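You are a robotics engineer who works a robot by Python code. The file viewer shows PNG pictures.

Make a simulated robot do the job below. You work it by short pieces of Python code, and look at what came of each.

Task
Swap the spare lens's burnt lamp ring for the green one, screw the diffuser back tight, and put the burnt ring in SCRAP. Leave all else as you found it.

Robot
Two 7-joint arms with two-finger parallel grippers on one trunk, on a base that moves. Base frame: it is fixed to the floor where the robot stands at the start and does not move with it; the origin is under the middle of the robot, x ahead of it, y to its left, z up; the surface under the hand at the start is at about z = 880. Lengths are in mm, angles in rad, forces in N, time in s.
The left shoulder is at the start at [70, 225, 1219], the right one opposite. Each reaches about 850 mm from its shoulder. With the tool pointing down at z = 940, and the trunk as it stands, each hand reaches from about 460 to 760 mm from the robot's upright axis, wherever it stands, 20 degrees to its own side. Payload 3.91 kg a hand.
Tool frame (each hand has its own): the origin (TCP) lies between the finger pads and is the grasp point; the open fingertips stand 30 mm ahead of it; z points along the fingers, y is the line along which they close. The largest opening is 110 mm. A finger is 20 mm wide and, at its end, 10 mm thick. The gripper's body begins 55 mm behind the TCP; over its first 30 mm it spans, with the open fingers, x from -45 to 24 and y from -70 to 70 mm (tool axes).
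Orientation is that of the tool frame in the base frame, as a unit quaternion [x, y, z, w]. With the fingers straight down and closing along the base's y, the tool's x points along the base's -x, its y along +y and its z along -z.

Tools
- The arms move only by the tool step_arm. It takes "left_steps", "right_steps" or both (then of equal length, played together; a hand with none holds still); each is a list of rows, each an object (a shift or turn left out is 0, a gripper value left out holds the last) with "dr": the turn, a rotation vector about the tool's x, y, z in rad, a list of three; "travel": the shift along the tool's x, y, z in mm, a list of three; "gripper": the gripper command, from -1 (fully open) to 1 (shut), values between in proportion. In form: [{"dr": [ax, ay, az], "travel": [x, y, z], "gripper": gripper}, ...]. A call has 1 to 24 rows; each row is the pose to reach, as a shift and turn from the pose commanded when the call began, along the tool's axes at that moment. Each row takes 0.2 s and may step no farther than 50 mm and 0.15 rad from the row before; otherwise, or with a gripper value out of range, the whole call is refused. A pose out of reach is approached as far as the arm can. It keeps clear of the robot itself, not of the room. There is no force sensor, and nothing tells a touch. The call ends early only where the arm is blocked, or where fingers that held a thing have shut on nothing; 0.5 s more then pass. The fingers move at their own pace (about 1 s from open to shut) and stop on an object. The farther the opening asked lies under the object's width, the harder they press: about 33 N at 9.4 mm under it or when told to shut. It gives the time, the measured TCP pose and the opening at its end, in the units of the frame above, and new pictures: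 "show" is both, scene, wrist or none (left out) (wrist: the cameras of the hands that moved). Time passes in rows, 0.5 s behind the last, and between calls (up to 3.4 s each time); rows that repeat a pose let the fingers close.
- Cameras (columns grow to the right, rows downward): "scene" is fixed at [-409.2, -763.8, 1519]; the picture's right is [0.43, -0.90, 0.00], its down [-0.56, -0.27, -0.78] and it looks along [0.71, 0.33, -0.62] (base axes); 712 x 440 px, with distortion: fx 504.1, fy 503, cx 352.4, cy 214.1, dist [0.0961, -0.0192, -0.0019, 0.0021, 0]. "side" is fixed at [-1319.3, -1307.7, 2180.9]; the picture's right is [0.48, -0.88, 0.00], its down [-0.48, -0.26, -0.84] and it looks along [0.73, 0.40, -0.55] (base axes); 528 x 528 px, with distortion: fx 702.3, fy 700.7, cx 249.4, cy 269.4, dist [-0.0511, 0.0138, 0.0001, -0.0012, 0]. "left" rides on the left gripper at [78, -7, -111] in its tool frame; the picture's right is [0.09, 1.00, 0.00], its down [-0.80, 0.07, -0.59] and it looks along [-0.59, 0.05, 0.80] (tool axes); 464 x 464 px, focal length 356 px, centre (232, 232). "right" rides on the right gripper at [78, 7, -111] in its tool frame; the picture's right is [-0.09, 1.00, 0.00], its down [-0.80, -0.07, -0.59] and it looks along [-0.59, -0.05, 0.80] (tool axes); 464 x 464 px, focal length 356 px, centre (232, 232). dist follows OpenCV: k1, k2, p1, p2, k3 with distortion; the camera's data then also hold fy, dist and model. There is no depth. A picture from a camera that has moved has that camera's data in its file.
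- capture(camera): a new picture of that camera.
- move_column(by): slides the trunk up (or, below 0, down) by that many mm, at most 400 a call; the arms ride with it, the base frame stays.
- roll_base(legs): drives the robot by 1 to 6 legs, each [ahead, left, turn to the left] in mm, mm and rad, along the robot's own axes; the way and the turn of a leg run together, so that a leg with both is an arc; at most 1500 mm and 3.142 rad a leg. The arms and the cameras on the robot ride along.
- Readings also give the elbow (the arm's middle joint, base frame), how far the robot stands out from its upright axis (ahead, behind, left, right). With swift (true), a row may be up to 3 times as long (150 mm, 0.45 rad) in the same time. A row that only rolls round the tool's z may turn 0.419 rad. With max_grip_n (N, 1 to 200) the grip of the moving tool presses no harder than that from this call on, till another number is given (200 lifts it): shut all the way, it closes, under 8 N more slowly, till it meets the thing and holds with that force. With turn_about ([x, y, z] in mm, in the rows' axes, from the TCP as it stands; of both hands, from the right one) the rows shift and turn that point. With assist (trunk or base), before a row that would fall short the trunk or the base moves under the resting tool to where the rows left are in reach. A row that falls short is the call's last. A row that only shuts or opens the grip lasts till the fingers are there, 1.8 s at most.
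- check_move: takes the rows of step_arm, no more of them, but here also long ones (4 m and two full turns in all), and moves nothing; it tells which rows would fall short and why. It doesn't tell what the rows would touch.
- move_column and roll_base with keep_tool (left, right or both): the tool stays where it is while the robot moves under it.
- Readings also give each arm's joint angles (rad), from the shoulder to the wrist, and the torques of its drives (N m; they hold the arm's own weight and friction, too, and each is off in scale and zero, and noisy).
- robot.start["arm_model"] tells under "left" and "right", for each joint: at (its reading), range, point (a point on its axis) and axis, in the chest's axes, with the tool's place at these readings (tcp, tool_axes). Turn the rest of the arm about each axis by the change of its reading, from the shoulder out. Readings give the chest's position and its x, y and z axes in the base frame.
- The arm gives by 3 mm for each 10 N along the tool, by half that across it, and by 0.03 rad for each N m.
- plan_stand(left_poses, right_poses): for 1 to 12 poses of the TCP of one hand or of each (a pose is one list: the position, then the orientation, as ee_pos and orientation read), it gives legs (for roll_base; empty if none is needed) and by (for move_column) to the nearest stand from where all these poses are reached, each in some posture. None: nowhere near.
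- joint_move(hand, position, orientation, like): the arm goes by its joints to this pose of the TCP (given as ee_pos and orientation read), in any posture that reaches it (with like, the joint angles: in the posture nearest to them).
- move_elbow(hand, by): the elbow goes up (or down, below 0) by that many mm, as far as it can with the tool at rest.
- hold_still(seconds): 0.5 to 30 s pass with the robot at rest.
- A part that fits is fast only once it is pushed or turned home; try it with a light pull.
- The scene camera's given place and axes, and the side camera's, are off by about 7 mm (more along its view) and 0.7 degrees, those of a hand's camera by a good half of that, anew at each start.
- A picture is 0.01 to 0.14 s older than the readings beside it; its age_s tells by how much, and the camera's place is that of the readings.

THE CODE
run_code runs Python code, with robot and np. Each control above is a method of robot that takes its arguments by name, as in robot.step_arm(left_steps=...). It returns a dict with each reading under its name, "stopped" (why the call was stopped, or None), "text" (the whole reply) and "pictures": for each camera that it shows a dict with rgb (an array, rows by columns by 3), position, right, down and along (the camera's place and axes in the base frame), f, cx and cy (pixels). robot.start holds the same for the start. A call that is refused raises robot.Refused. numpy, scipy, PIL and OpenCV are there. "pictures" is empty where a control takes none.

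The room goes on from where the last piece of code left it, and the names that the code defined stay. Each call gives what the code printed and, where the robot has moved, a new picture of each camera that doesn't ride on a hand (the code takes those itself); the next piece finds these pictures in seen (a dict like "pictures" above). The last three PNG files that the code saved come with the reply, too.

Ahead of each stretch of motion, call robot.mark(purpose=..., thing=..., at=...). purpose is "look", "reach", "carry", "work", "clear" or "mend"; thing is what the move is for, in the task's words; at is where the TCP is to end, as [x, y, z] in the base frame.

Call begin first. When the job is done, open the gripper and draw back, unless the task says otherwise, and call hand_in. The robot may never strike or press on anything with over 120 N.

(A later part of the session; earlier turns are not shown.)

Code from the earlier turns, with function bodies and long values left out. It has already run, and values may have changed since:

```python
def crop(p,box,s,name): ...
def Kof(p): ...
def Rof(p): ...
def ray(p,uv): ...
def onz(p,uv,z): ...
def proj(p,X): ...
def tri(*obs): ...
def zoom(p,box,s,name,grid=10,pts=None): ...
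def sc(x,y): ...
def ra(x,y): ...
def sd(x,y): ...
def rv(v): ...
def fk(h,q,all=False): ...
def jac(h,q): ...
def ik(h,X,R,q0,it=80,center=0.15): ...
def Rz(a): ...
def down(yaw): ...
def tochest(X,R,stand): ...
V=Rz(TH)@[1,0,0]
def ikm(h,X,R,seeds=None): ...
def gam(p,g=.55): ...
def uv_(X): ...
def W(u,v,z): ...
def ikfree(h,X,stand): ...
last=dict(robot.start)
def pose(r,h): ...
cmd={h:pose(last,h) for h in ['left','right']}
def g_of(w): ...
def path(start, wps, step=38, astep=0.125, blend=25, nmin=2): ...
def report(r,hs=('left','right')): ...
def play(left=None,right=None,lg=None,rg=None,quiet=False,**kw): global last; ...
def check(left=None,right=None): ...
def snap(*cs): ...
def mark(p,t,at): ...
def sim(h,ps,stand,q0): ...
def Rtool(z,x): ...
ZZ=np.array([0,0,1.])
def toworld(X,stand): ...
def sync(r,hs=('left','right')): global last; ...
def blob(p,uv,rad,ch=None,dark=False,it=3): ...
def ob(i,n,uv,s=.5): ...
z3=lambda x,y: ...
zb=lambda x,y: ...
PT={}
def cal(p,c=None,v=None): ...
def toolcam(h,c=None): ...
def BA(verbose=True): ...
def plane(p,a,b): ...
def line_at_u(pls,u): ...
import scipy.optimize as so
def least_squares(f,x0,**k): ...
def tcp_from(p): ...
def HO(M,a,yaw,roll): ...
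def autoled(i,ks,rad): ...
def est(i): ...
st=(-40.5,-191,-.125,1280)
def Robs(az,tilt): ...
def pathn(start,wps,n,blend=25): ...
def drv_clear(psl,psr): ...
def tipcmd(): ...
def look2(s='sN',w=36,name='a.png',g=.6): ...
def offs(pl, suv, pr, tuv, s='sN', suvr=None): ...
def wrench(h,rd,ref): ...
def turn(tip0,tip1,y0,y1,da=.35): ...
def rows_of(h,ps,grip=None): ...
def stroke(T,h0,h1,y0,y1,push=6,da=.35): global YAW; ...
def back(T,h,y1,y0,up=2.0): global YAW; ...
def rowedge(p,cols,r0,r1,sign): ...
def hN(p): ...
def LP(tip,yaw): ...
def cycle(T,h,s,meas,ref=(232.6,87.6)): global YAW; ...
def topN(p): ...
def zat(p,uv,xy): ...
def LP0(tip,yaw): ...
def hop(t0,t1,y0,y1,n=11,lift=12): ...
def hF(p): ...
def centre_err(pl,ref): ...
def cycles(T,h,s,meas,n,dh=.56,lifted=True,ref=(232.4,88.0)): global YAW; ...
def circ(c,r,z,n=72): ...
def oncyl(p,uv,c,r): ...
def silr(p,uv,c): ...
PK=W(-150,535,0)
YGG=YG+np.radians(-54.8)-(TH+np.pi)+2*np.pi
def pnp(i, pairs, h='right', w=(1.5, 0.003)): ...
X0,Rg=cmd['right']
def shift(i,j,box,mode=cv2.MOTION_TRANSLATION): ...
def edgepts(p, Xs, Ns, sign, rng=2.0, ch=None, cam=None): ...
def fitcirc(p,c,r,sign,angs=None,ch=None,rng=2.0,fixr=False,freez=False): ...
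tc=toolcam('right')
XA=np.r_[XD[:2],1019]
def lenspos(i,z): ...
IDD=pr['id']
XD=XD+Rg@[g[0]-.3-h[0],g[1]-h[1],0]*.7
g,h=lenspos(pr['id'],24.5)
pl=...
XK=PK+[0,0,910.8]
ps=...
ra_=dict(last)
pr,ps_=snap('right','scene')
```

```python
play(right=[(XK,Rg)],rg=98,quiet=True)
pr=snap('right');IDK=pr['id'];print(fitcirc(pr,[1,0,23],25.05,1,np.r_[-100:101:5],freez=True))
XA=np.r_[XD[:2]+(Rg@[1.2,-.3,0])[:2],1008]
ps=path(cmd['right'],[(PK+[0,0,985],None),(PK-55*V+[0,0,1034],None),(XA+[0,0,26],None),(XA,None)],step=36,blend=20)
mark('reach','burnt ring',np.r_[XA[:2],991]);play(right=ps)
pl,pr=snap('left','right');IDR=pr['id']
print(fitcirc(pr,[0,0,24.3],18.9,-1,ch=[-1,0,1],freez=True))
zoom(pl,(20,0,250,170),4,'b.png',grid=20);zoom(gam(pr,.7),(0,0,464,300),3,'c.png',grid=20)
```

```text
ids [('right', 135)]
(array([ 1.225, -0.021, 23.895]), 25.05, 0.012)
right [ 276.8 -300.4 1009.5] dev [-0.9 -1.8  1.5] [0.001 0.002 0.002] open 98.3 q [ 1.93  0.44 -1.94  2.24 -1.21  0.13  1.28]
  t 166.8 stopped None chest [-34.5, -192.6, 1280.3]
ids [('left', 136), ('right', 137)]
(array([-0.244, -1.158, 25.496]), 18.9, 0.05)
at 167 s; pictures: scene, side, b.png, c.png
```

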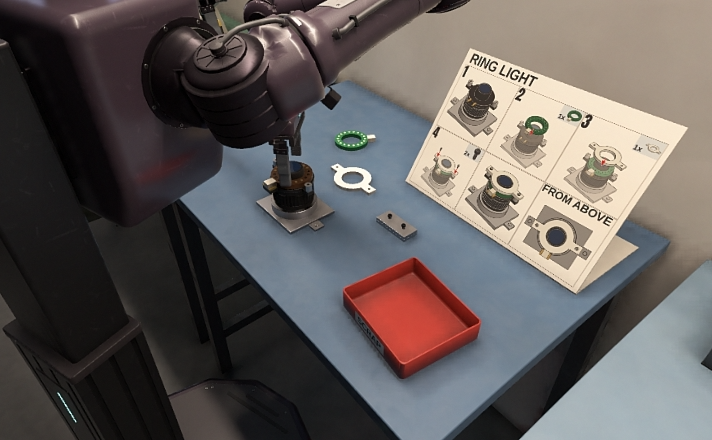

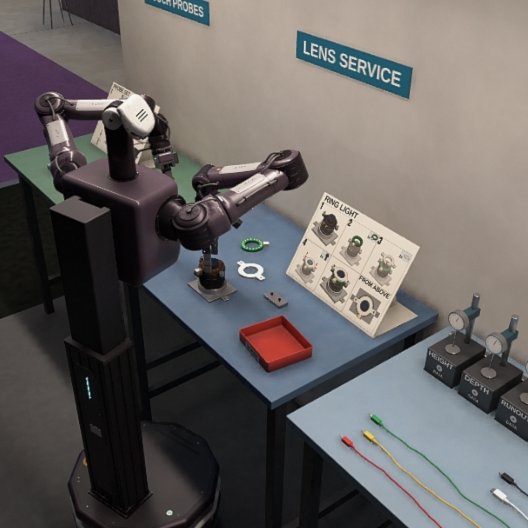

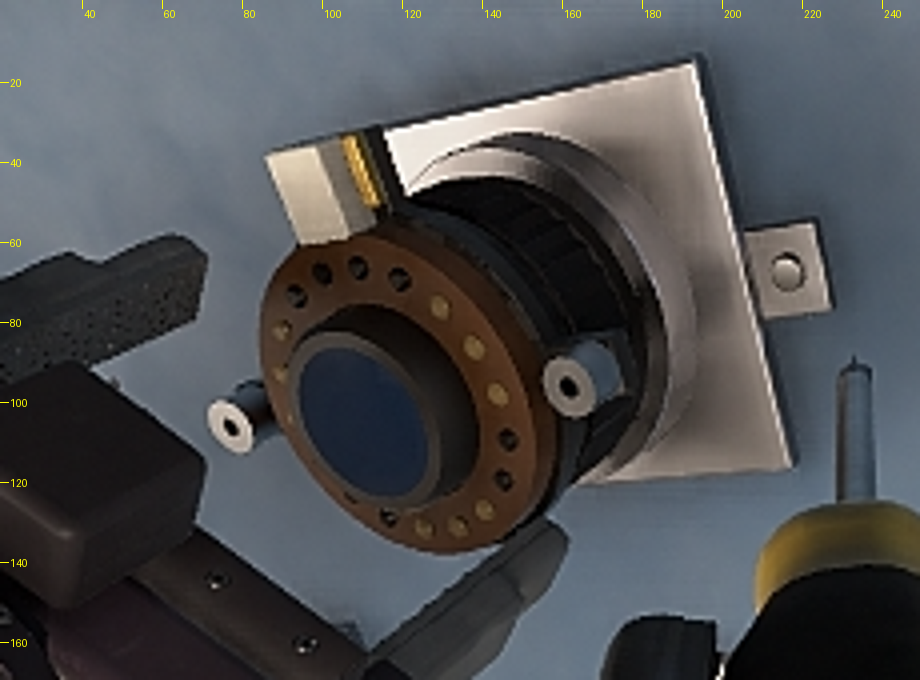

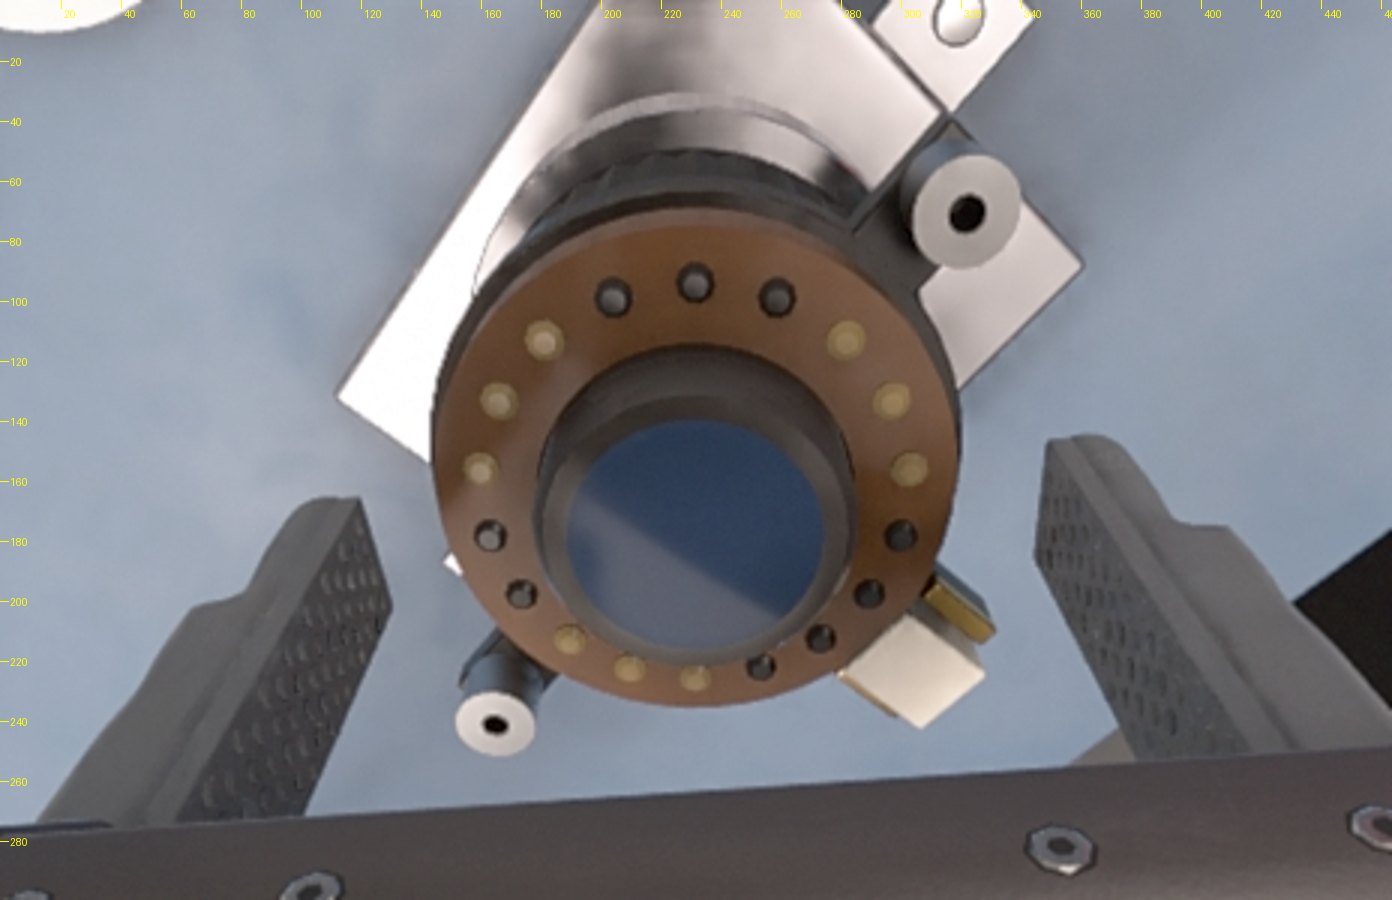

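```python
XR=XA+Rg@[.4,-1.1,18.2]
ps=path(cmd['right'],[(XR,Rg)],nmin=3)
play(right=ps+[ps[-1]],rg=[98]*len(ps)+[0],max_grip_n=200)
pl,pr=snap('left','right');IDR0=pr['id'];IDRL=pl['id'];ra_=dict(last)
def ringpos(p,zg,zr,ch=[1,0,-1]):
    g=fitcirc(p,[0,0,zg],18.9,-1,ch=[-1,0,1],freez=True);h=fitcirc(p,[0,0,zr],25.05,1,np.r_[-85:86:4],ch=ch,fixr=True);print('glass',g,'ring',h);return g[0],h[0]
g,h=ringpos(pr,7.3,20.6)
mark('work','burnt ring',XR+[0,0,36])
play(right=[(XR+[0,0,z],Rg) for z in (1.5,4)])
pl,pr=snap('left','right');g,h=ringpos(pr,9.5,20.6);print(wrench('right',last,ra_),shift(IDR0,pr['id'],(180,85,290,125)))
zoom(pl,(20,0,250,170),4,'b.png',grid=20);zoom(gam(pr,.7),(0,0,464,300),2.5,'c.png',grid=20)
```

```text
right [ 278.9 -299.3  991. ] dev [ 0.1 -0.7  1.2] [-0.     0.003  0.002] open 78.5 q [ 1.9   0.42 -1.98  2.21 -1.18  0.08  1.26]
  t 168.9 stopped None chest [-36.6, -191.4, 1280.9]
ids [('left', 138), ('right', 139)]
glass (array([-1.153,  0.826,  6.952]), 18.9, 0.05) ring (array([-1.453,  0.179, 20.6  ]), 25.05, 0.055)
right [ 279.  -300.4  995.2] dev [ 0.2 -1.8  1.4] [-0.002  0.004  0.005] open 78.5 q [ 1.91  0.42 -1.97  2.22 -1.18  0.09  1.26]
  t 169.8 stopped None chest [-36.3, -191.3, 1280.9]
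ids [('left', 140), ('right', 141)]
glass (array([-1.436,  0.823, 10.58 ]), 18.9, 0.024) ring (array([-1.483,  0.165, 20.6  ]), 25.05, 0.047)
(array([ 0.516,  0.178, -3.129]), array([-0.11,  0.04,  0.04])) [-0.01 -0.15]
at 170 s; pictures: scene, side, b.png, c.png
```

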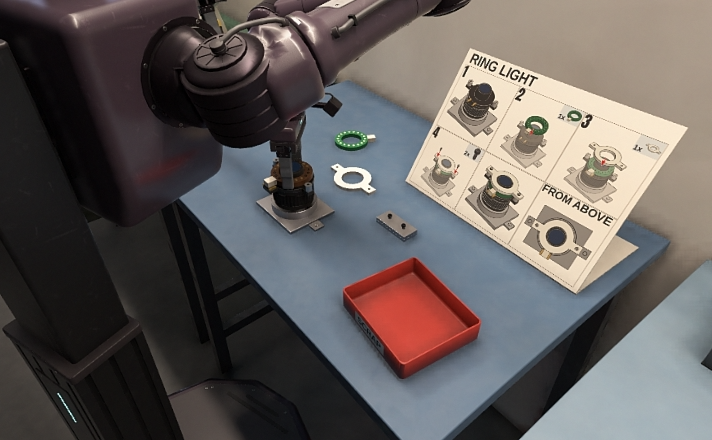

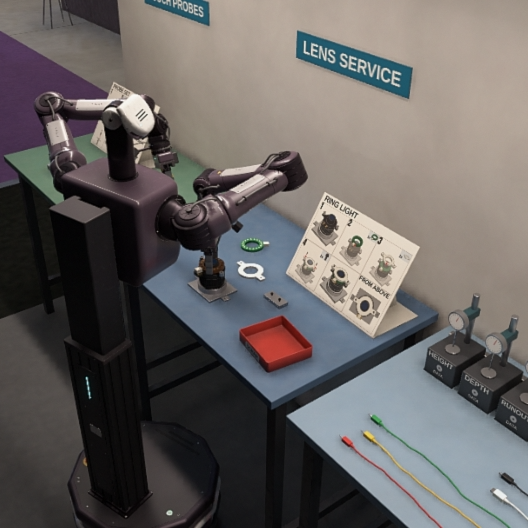

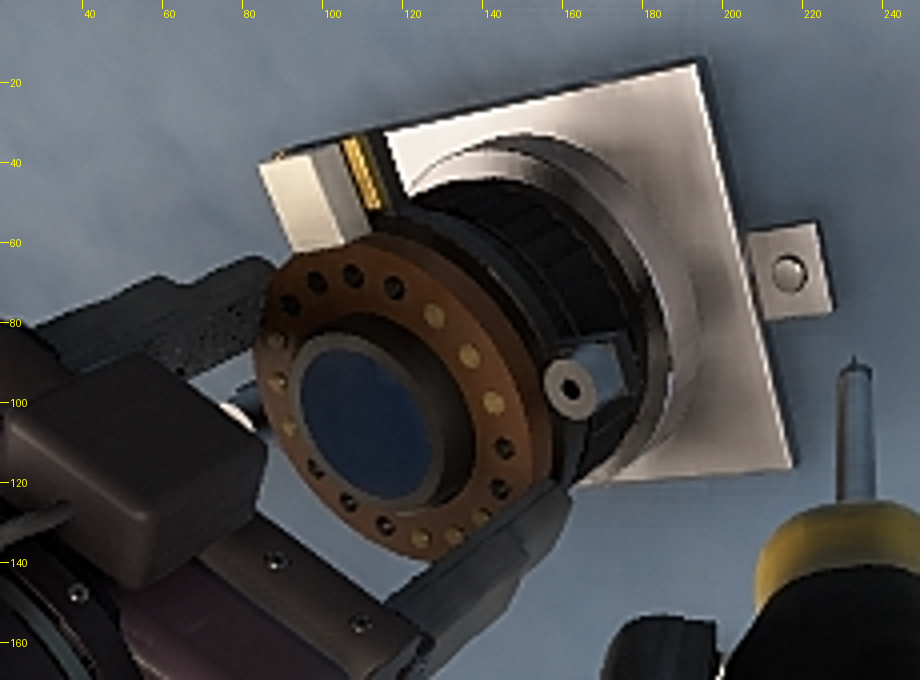

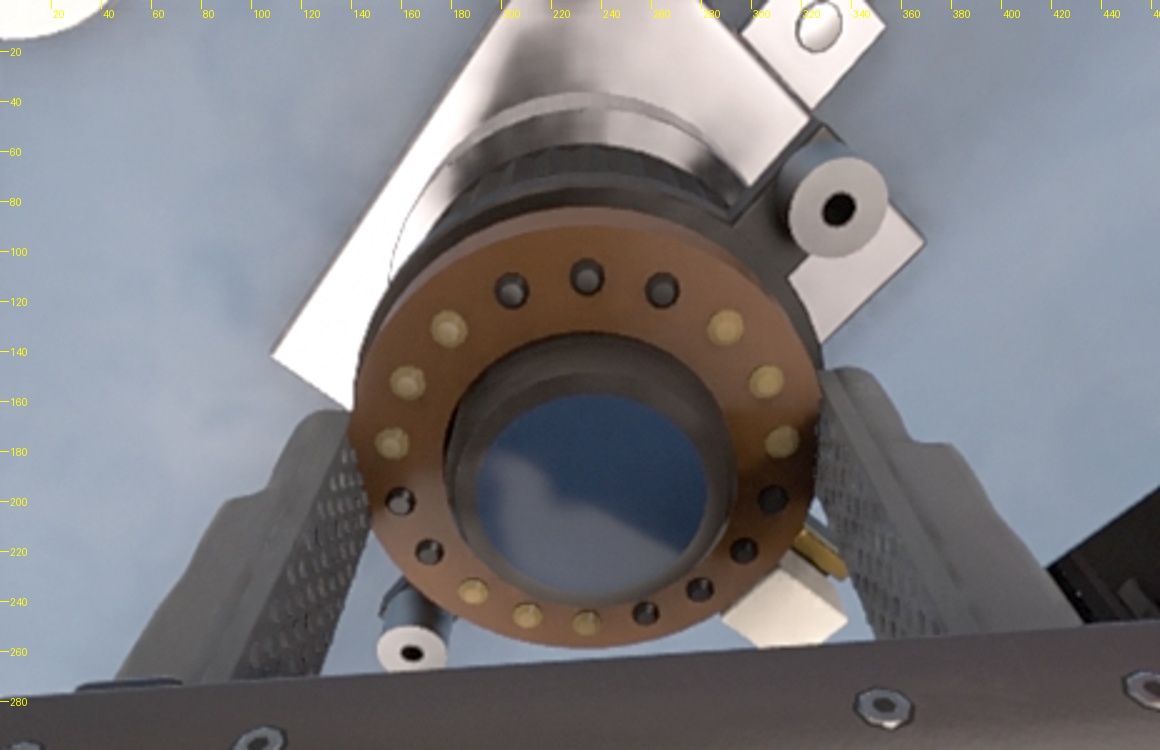

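```python
c0,c1=cal(0),cal(1)
zc=lambda x,y:(335+x/6-.5,200+y/6-.5)
b=onz(c0,zc(408,1072),879.5);t=zat(c0,zc(410,983),b);print(b,t)
cs=np.array([onz(c0,zc(*a),t[2]) for a in [(45,535),(478,340),(880,730),(408,990)]]);print(cs,cs.mean(0),uv_(cs.mean(0)))
print('floor',zat(c0,zc(468,432),onz(c0,zc(478,347),t[2])))
TR=np.r_[cs.mean(0)[:2]+[6,-3],916]
Rt=down(2.2)
XR2=XR+Rg@[0,.6,0]
lift=[(XR2+[0,0,z],Rg) for z in (7,12,19,28,38)]
ps=path(lift[-1],[(W(-250,440,1032),None),(W(-430,450,1000),down(2.1)),(TR+[0,0,60],Rt),(TR,Rt)],step=36,blend=25)
for p in ps:print(uv_(p[0]).round())
check(right=lift+ps);q2=sim('right',ps,st,last['right_joint angles'])
G=np.mean([PT[f'led{k}'] for k in range(18)],0)
ps2=path(ps[-1],[(TR+[0,0,65],down(2.35)),(W(-400,470,1010),down(2.9)),(W(-170,570,1000),down(3.9)),(G+[0,0,75],down(YGG)),(G+[0,0,20],None)])
for p in ps2:print(uv_(p[0]).round(),uv_(p[0]+p[1]@[100,0,-100]).round())
sim('right',ps2,st,q2);check(right=[lift[-1]]+ps[::2]+[ps[-1]]+ps2[::2]+[ps2[-1]])
```

```text
[  -0.994 -646.619  879.5  ] [  -1.398 -645.258  914.75 ]
[[  88.645 -504.422  914.75 ]
 [ 212.431 -584.319  914.75 ]
 [ 120.668 -725.186  914.75 ]
 [  -3.382 -645.517  914.75 ]] [ 104.591 -614.861  914.75 ] [-513.67   353.747  914.75 ]
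floor [ 209.488 -584.863  879.686]
[-171.  389. 1029.]
[-200.  408. 1030.]
[-229.  426. 1031.]
[-260.  439. 1030.]
[-293.  442. 1024.]
[-327.  444. 1018.]
[-360.  446. 1012.]
[-394.  448. 1006.]
[-426.  445. 1000.]
[-452.  427.  994.]
[-475.  402.  987.]
[-498.  378.  981.]
[-512.  362.  963.]
[-514.  360.  931.]
[-514.  360.  916.]
right hand would fall short: row 14, 15, 16, 17, 18, 19, 20 (row 14: joint 3, 5 at its end (1 is at the shoulder); short by 16.0 mm and 0.017 rad; another posture of the arm reaches the last pose; with assist the robot looks for a place from which the rows are in reach)
right worst 44.5 end 0.0 [ 1.21  1.99 -1.78  2.35 -1.08 -0.25 -0.47]
[-514.  360.  938.] [-558.  450. 1038.]
[-511.  363.  972.] [-546.  457. 1072.]
[-492.  381.  987.] [-517.  478. 1087.]
[-467.  406.  993.] [-479.  505. 1093.]
[-441.  430. 1000.] [-442.  530. 1100.]
[-416.  455. 1006.] [-404.  554. 1106.]
[-389.  474. 1009.] [-365.  571. 1109.]
[-361.  487. 1008.] [-325.  580. 1108.]
[-333.  499. 1007.] [-286.  588. 1107.]
[-304.  512. 1006.] [-247.  594. 1106.]
[-276.  524. 1005.] [-209.  598. 1105.]
[-248.  536. 1003.] [-172.  602. 1103.]
[-220.  548. 1002.] [-137.  604. 1102.]
[-191.  561. 1001.] [-102.  606. 1101.]
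[-163.  573.  998.] [ -69.  607. 1098.]
[-135.  586.  992.] [ -37.  609. 1092.]
[-106.  599.  986.] [  -7.  610. 1086.]
[-78. 612. 980.] [  22.  610. 1080.]
[-49. 625. 974.] [  50.  611. 1074.]
[-26. 636. 961.] [  71.  612. 1061.]
[-21. 638. 929.] [  75.  612. 1029.]
[-21. 638. 913.] [  75.  612. 1013.]
right worst 55.0 end 0.0 [ 1.56 -0.22 -2.37  0.58 -1.05  0.64 -2.11]
right hand would fall short: row 6, 7, 8, 9, 10, 11, 12, 13 (row 6: joint 3, 5 at its end (1 is at the shoulder); short by 15.0 mm and 0.017 rad; another posture of the arm reaches the last pose; with assist the robot looks for a place from which the rows are in reach)
at 170 s; pictures: scene, side
```

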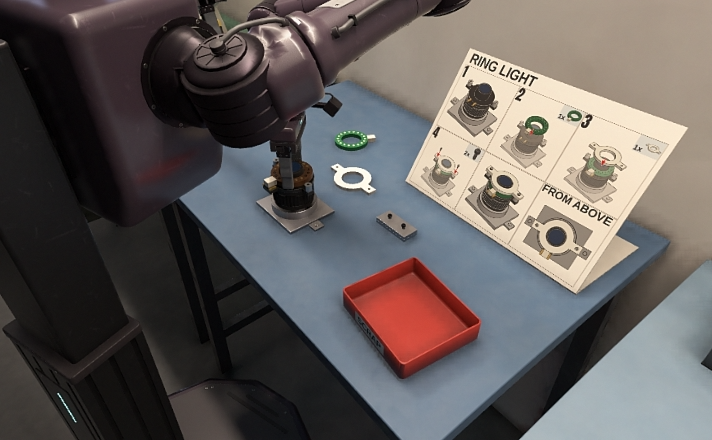

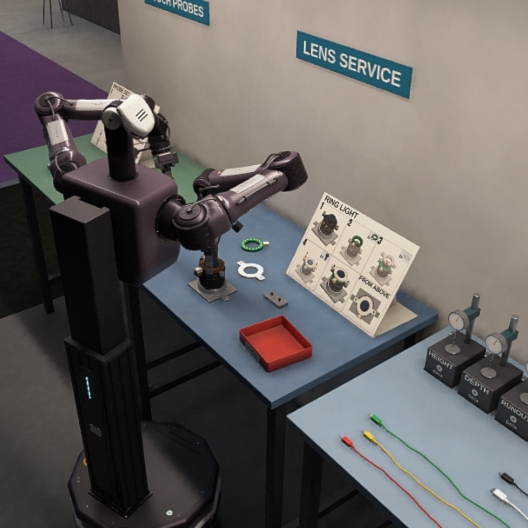

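```python
def lean(R,a,d): return rv(np.cross(-ZZ,d/np.linalg.norm(d))*a)@R
TR=W(-503,362,915);print(TR)
fw=np.array([1.,.15,0])
for a in (0,.12,.25,-.15):
  for z in (965,):
    ps=path(lift[-1],[(W(-250,425,1028),None),(W(-370,420,z+8),lean(down(2.05),a,fw)),(np.r_[TR[:2],z],lean(down(2.2),a*.7,fw)),(TR,Rt)],step=36,blend=20)
    print(a,z,len(ps));check(right=lift[-2:]+ps);q2=sim('right',ps,st,last['right_joint angles'])
```

```text
[ 116.569 -608.658  915.   ]
0 965 14
every row is in reach
right worst 7.9 end 0.0 [ 1.37  1.97 -1.89  2.36 -1.15 -0.29 -0.44]
0.12 965 14
every row is in reach
right worst 0.0 end 0.0 [ 1.4   1.98 -1.91  2.36 -1.16 -0.29 -0.44]
0.25 965 14
right hand would fall short: row 10, 11, 12 (row 10: joint 3, 4 at its end (1 is at the shoulder); short by 11.0 mm and 0.017 rad; another posture of the arm reaches the last pose; with assist the robot looks for a place from which the rows are in reach)
right worst 13.1 end 0.0 [ 1.42  1.98 -1.93  2.36 -1.17 -0.29 -0.45]
-0.15 965 14
right hand would fall short: row 12, 13, 14, 15, 16 (row 12: joint 3, 5 at its end (1 is at the shoulder); short by 24.0 mm and 0.017 rad; another posture of the arm reaches the last pose; with assist the robot looks for a place from which the rows are in reach)
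right worst 51.0 end 0.0 [ 1.28  1.96 -1.83  2.36 -1.11 -0.28 -0.43]
at 170 s; pictures: scene, side
```

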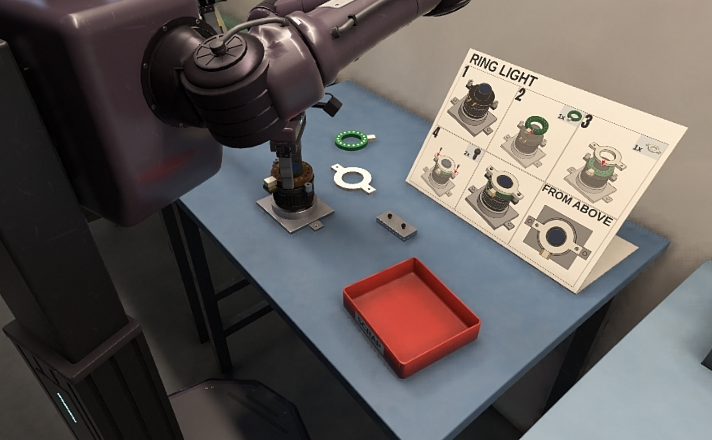

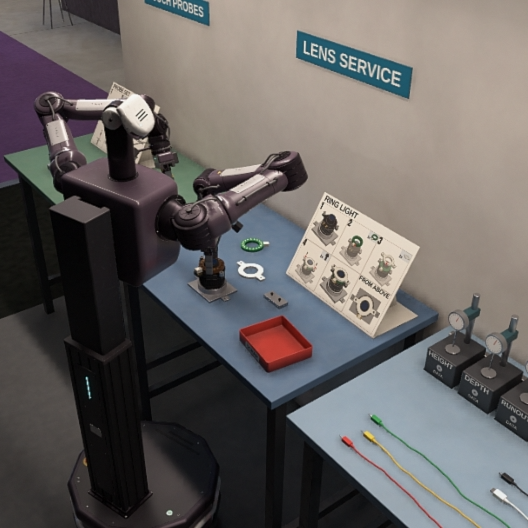

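```python
TR[2]=913.5;a=.08;z=965
ps=path(lift[-1],[(W(-250,425,1028),None),(W(-370,420,z+8),lean(down(2.05),a,fw)),(np.r_[TR[:2],z],lean(down(2.2),a*.5,fw)),(TR+[0,0,5],Rt)],step=34,blend=18)+[(TR+[0,0,1.5],Rt),(TR,Rt)]
r=check(right=lift+ps)
if 'every row' in r['text']:
    mark('carry','burnt ring',TR);play(right=lift+ps)
    pl,pr,ps_=snap('left','right','scene');IDE=pl['id']
    zoom(gam(pl,.7),(20,0,250,170),5,'b.png',grid=20);zoom(gam(pr,.7),(0,0,464,300),2,'c.png',grid=20)
```

```text
every row is in reach
right [ 117.3 -610.1  914.9] dev [ 0.7 -1.4  1.4] [-0.003  0.004  0.004] open 78.5 q [ 1.42  1.97 -1.92  2.36 -1.17 -0.3  -0.44]
  t 174.3 stopped None chest [-37.0, -193.2, 1280.1]
ids [('left', 142), ('right', 143), ('scene', 144)]
at 174 s; pictures: scene, side, b.png, c.png
```

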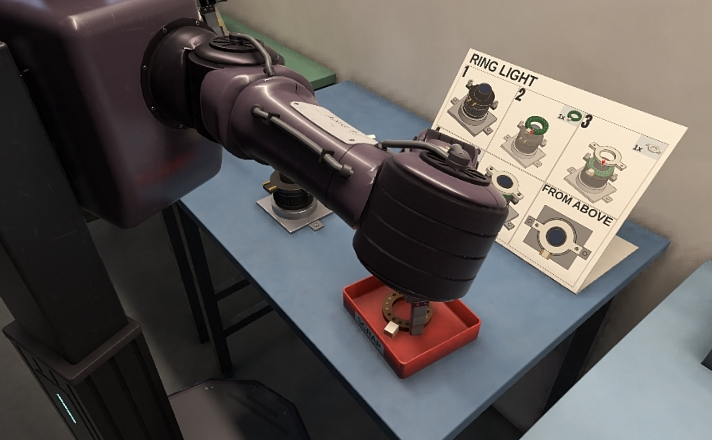

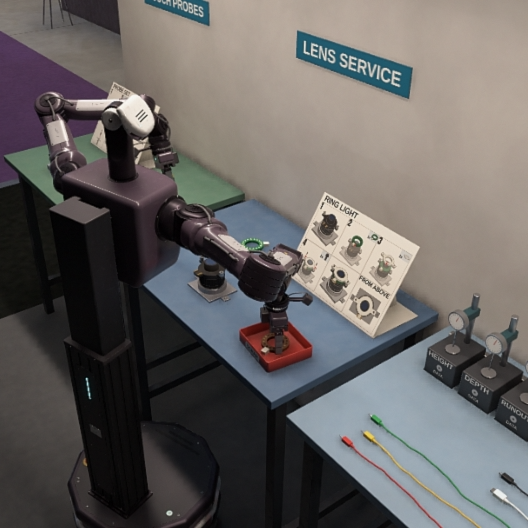

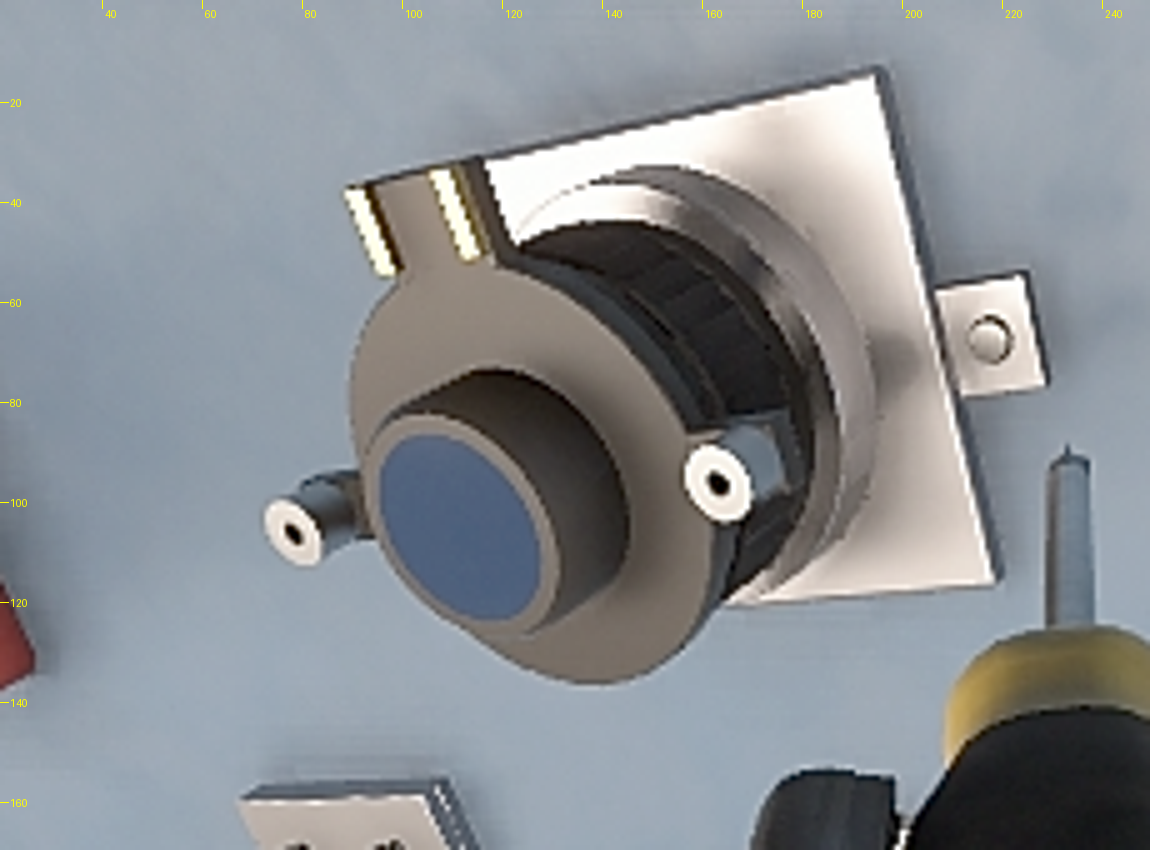

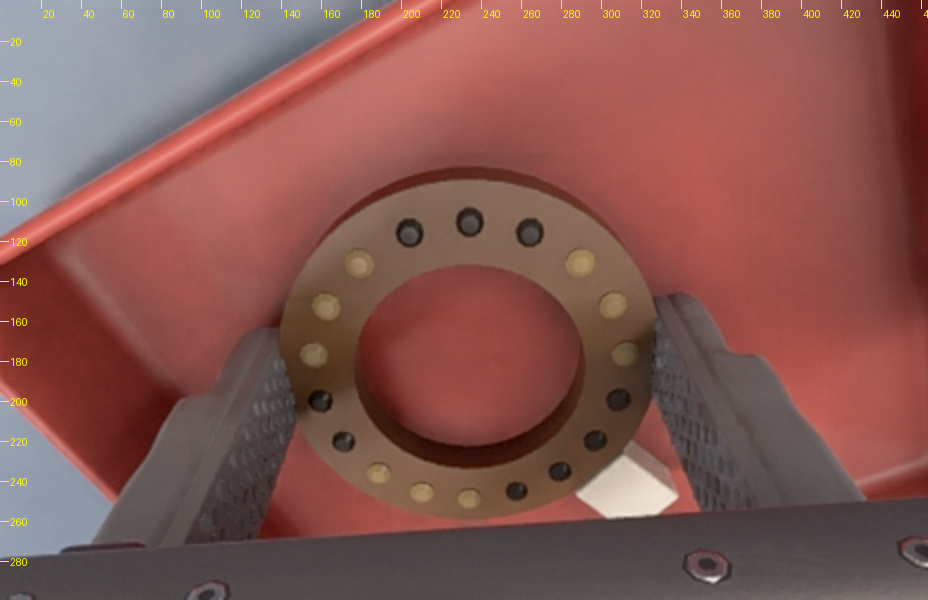

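```python
TR2=TR+[0,0,-1];play(right=[(TR2,Rt),(TR2,Rt)],rg=[0,92],quiet=True)
pr=snap('right');print(fitcirc(143,[-1.4,0,20.6],25.05,1,np.r_[-85:86:4],ch=[0,1,0],freez=True),fitcirc(pr,[-1.4,0,21],25.05,1,np.r_[-85:86:4],ch=[0,1,0],freez=True))
RG=down(YGG);XG=np.r_[G[:2],911.3]
ps2=path(cmd['right'],[(np.r_[TR[:2],966],lean(down(2.25),.04,fw)),(W(-380,430,975),lean(down(2.7),.08,fw)),(W(-250,535,1000),down(3.45)),(XG+[0,0,65],RG),(XG+[0,0,20],None)],step=40,astep=.135,blend=18)
for p in ps2:print(uv_(p[0]).round(),uv_(p[0]+p[1]@[100,0,-100]).round())
r=check(right=ps2+[(XG,RG)])
```

```text
ids [('right', 145)]
(array([-1.56 ,  0.095, 20.968]), 25.05, 0.008) (array([-1.538, -1.8  , 20.393]), 25.05, 0.044)
[-503.  362.  936.] [-551.  449. 1037.]
[-494.  367.  965.] [-537.  455. 1067.]
[-461.  385.  969.] [-493.  476. 1073.]
[-426.  404.  972.] [-448.  497. 1076.]
[-392.  423.  974.] [-402.  517. 1080.]
[-365.  442.  978.] [-362.  536. 1084.]
[-343.  460.  982.] [-325.  554. 1087.]
[-320.  479.  987.] [-289.  570. 1090.]
[-297.  497.  991.] [-254.  584. 1094.]
[-274.  516.  995.] [-218.  597. 1097.]
[-251.  533.  999.] [-184.  607. 1099.]
[-224.  547.  997.] [-147.  611. 1097.]
[-196.  559.  994.] [-112.  613. 1094.]
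[-168.  572.  992.] [ -78.  614. 1092.]
[-141.  584.  989.] [ -45.  614. 1089.]
[-113.  597.  986.] [ -14.  614. 1086.]
[-85. 609. 983.] [  15.  614. 1083.]
[-57. 622. 980.] [  42.  613. 1080.]
[-30. 634. 976.] [  67.  612. 1076.]
[-21. 638. 949.] [  75.  612. 1049.]
[-21. 638. 931.] [  75.  612. 1031.]
every row is in reach
at 175 s; pictures: scene, side
```

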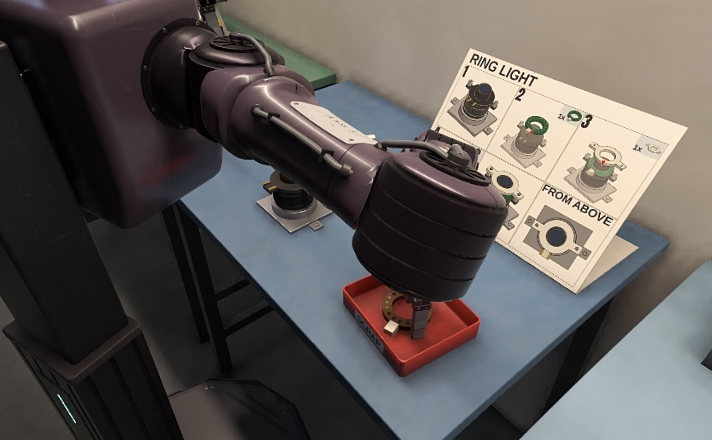

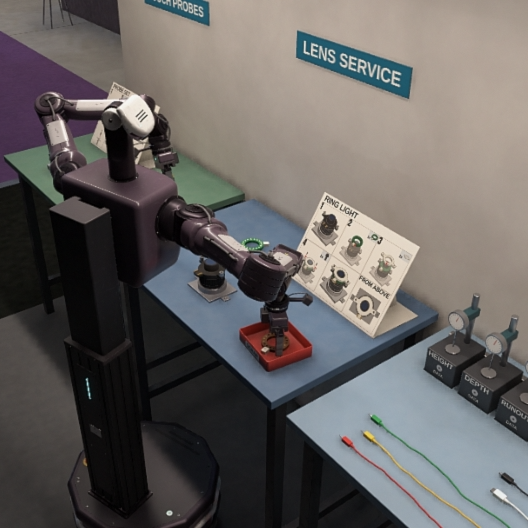

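```python
mark('reach','green ring',XG);play(right=ps2,rg=[92]*3+[98])
pr,ps_=snap('right','scene');zoom(pr,(0,0,464,300),3,'c.png',grid=20)
print(shift(0,ps_['id'],(340,300,485,385)))
def ledfit(p,c,ang,ch=0,rad=6.5,r=None,skip=()):
    c=np.array(c,float);r0=r or 33.7
    for it in range(2):
        a=ang+np.arange(18)*np.pi/9;uv=proj(tc,c+r0*np.c_[np.cos(a),np.sin(a),0*a])
        ks=[k for k in range(18) if k not in skip and 8<uv[k,1]<255 and 8<uv[k,0]<456]
        b=np.array([blob(p,uv[k],rad,ch,it=4) for k in ks])
        def f(x):
            a=x[3]+np.array(ks)*np.pi/9;Q=r0*np.c_[np.cos(a),np.sin(a),0*a];Q[:,2]=Q[:,0]*x[4]+Q[:,1]*x[5];return np.r_[(proj(tc,x[:3]+Q)-b).ravel(),x[4:]*20]
        s=so.least_squares(f,np.r_[c,ang,0,0],loss='cauchy',f_scale=.4);c,ang=s.x[:3],s.x[3]
    print('leds',c,'ang',np.degrees(ang).round(2),'tilt',s.x[4:],'res',np.median(np.abs(s.fun)).round(2));return c,ang
print(np.mean([np.linalg.norm(PT[f'led{k}']-G) for k in range(18)]))
d=RG.T@(PT['led0']-G);a0=np.arctan2(d[1],d[0]);print(np.degrees(a0))
h=fitcirc(pr,[0,0,39.5],25.05,1,np.r_[-85:86:4],ch=[0,1,-1],freez=True,rng=4);print(h)
c,ang=ledfit(pr,h[0],a0,rad=8)
```

```text
right [ 569.3 -287.2  931.9] dev [-0.7  0.9  0.6] [-0.003  0.003  0.003] open 98.2 q [ 1.62 -0.18 -2.29  0.67 -1.11  0.58 -2.13]
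  t 180.6 stopped None chest [-34.0, -192.4, 1278.8]
ids [('right', 146), ('scene', 147)]
[-0.49 -1.48]
33.38817985027363
145.00850440644697
(array([ 1.358,  1.995, 43.083]), 25.05, 0.016)
leds [ 1.224  1.877 42.131] ang 145.02 tilt [-0.001 -0.003] res 0.03
at 181 s; pictures: scene, side, c.png
```

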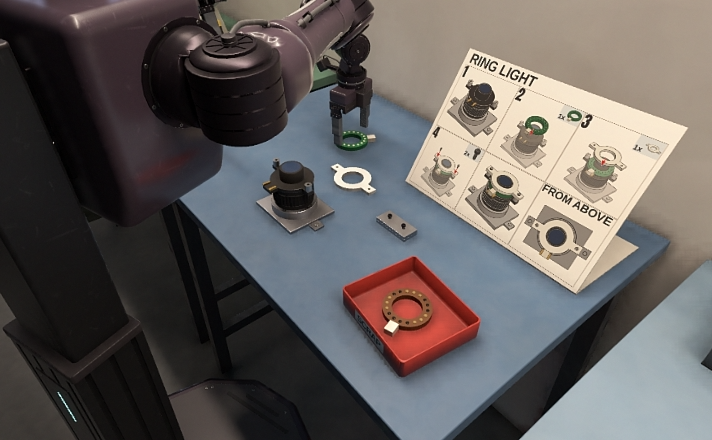

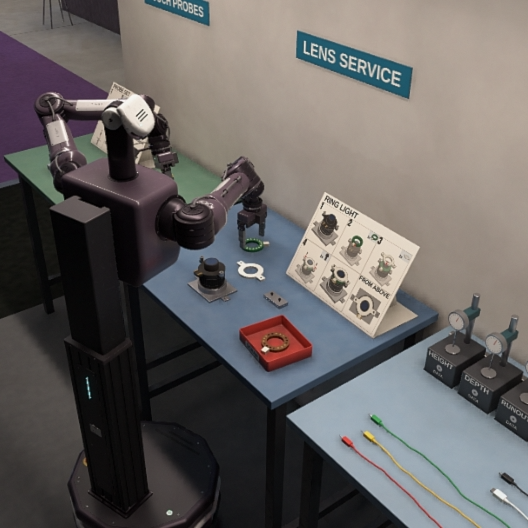

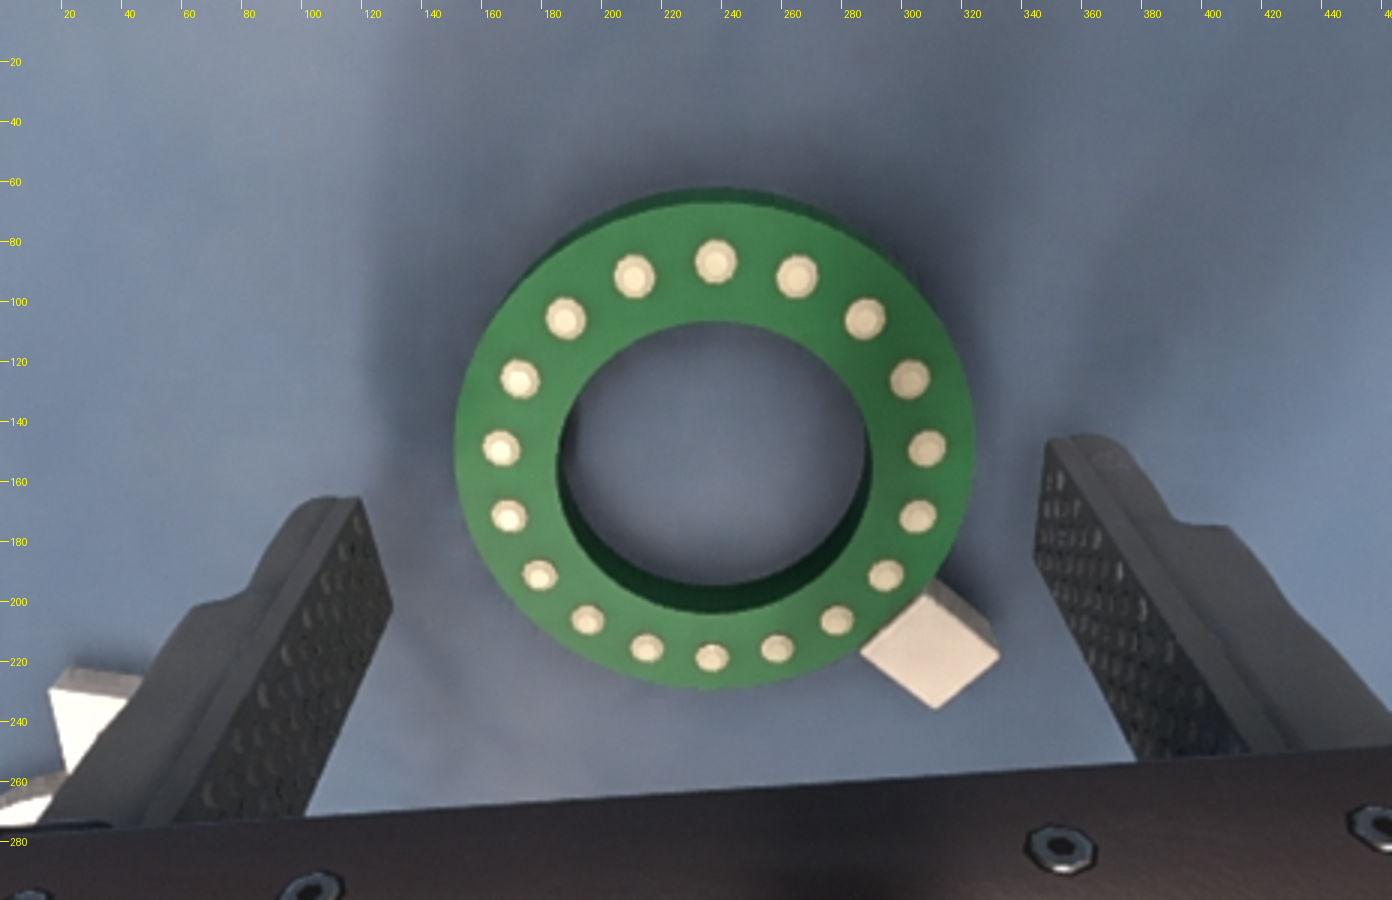

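```python
th=zat(tc,z3(713,586),h[0]+[-25.05,0,0])[2]-h[0][2];print('thick',th,zat(tc,z3(713,613),h[0]+[-25.05,0,0]))
dz=h[0][2]+min(th,11)-31.8
XG=cmd['right'][0]+RG@[1.3,1.9,dz];print(XG)
ps=path(cmd['right'],[(XG,RG)],nmin=3)
play(right=ps+[ps[-1]],rg=[98]*len(ps)+[0])
pr=snap('right');h=fitcirc(pr,[0,0,21.5],25.05,1,np.r_[-85:86:4],ch=[0,1,-1],freez=True,rng=3);print(h)
c,ang=ledfit(pr,h[0],a0,rad=9)
XA=np.r_[XR[:2]+(Rg@[-1.5,.6,0])[:2],1024]
ps=path(cmd['right'],[(XG+[-5,0,50],RG),(W(-100,540,1030),down(3.3)),(XA+[0,0,20],Rg),(XA,Rg)],astep=.135,blend=18)
for p in ps:print(uv_(p[0]).round(),uv_(p[0]+p[1]@[100,0,-100]).round())
r=check(right=ps)
```

```text
thick 9.207102013763631 [-23.554  -0.196  43.089]
[ 572.056 -287.11   910.81 ]
right [ 572.6 -286.8  912.2] dev [0.5 0.3 1.4] [-0.003  0.003  0.003] open 78.3 q [ 1.57 -0.22 -2.34  0.59 -1.08  0.61 -2.13]
  t 182.7 stopped None chest [-34.1, -192.3, 1278.8]
ids [('right', 148)]
(array([ 0.595,  0.083, 22.538]), 25.05, 0.006)
leds [ 0.335 -0.023 21.918] ang 145.07 tilt [0.005 0.001] res 0.06
[-20. 638. 933.] [  76.  612. 1033.]
[-24. 633. 961.] [  74.  610. 1061.]
[-32. 623. 970.] [  68.  613. 1070.]
[-40. 613. 977.] [  60.  616. 1077.]
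[-48. 603. 984.] [  51.  619. 1084.]
[-56. 593. 991.] [  40.  621. 1091.]
[-65. 583. 999.] [  27.  624. 1099.]
[ -73.  573. 1006.] [  13.  625. 1106.]
[ -81.  563. 1013.] [  -3.  626. 1113.]
[ -89.  553. 1020.] [ -20.  625. 1120.]
[ -97.  543. 1028.] [ -38.  624. 1128.]
[-103.  529. 1031.] [ -55.  617. 1131.]
[-108.  514. 1032.] [ -72.  607. 1132.]
[-113.  499. 1034.] [ -89.  596. 1134.]
[-118.  483. 1035.] [-107.  583. 1135.]
[-123.  468. 1036.] [-125.  568. 1136.]
[-128.  453. 1038.] [-143.  551. 1138.]
[-133.  437. 1039.] [-161.  533. 1139.]
[-138.  422. 1040.] [-178.  514. 1140.]
[-143.  406. 1041.] [-195.  492. 1141.]
[-148.  391. 1043.] [-210.  470. 1143.]
[-152.  378. 1037.] [-222.  450. 1137.]
[-153.  377. 1024.] [-223.  448. 1124.]
every row is in reach
at 183 s; pictures: scene, side
```

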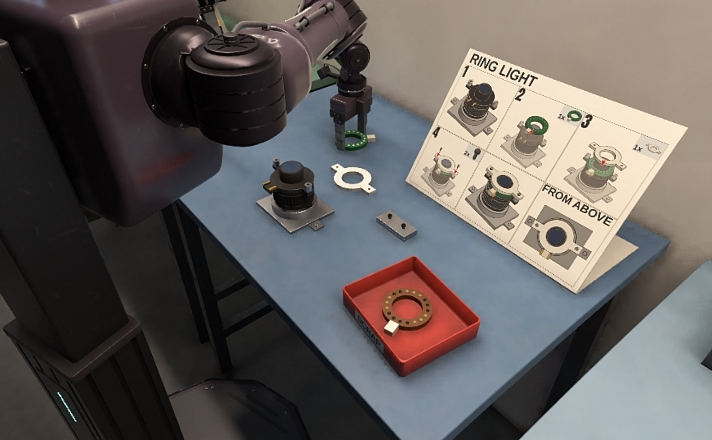

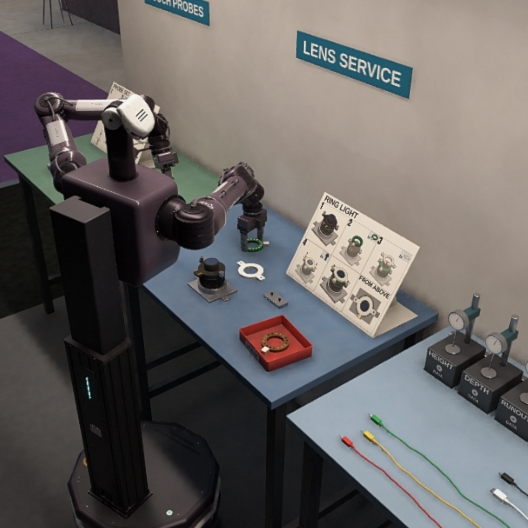

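```python
XA=np.r_[XR[:2]+(Rg@[-2.1,.7,0])[:2],1020.5]
ps=path(cmd['right'],[(XG+[-5,0,50],RG),(W(-100,540,1030),down(3.3)),(XA+[0,0,20],Rg),(XA,Rg)],astep=.135,blend=16)
mark('carry','green ring',np.r_[XA[:2],991]);play(right=ps)
pl,pr=snap('left','right')
zoom(gam(pl,.8),(20,0,250,170),4,'b.png',grid=20);zoom(gam(pr,.7),(0,0,464,300),3,'c.png',grid=20)
h=fitcirc(pr,[.6,0,22.5],25.05,1,np.r_[-85:86:4],ch=[0,1,-1],freez=True);print(h)
print(fitcirc(pr,[.6,0,37.5],18.9,-1,np.r_[60:301:4],ch=[-1,0,1],freez=True,rng=3),fitcirc(pr,[.6,0,37.5],18.9,-1,np.r_[60:301:4],ch=[-1,0,1],fixr=True,rng=3))
c,ang=ledfit(pr,h[0],a0,rad=9)
```

```text
right [ 278.8 -297.9 1020. ] dev [ 1.3 -1.1 -0.5] [0.001 0.002 0.002] open 78.3 q [ 1.99  0.44 -1.95  2.25 -1.18  0.18  1.3 ]
  t 188.4 stopped None chest [-35.4, -192.4, 1280.3]
ids [('left', 149), ('right', 150)]
(array([ 0.497, -0.   , 22.59 ]), 25.05, 0.091)
(array([ 0.06 ,  0.118, 37.797]), 18.9, 0.085) (array([ 0.242,  0.119, 37.5  ]), 18.9, 0.074)
leds [ 0.34   0.026 21.996] ang 145.1 tilt [0.007 0.001] res 0.08
at 188 s; pictures: scene, side, b.png, c.png
```

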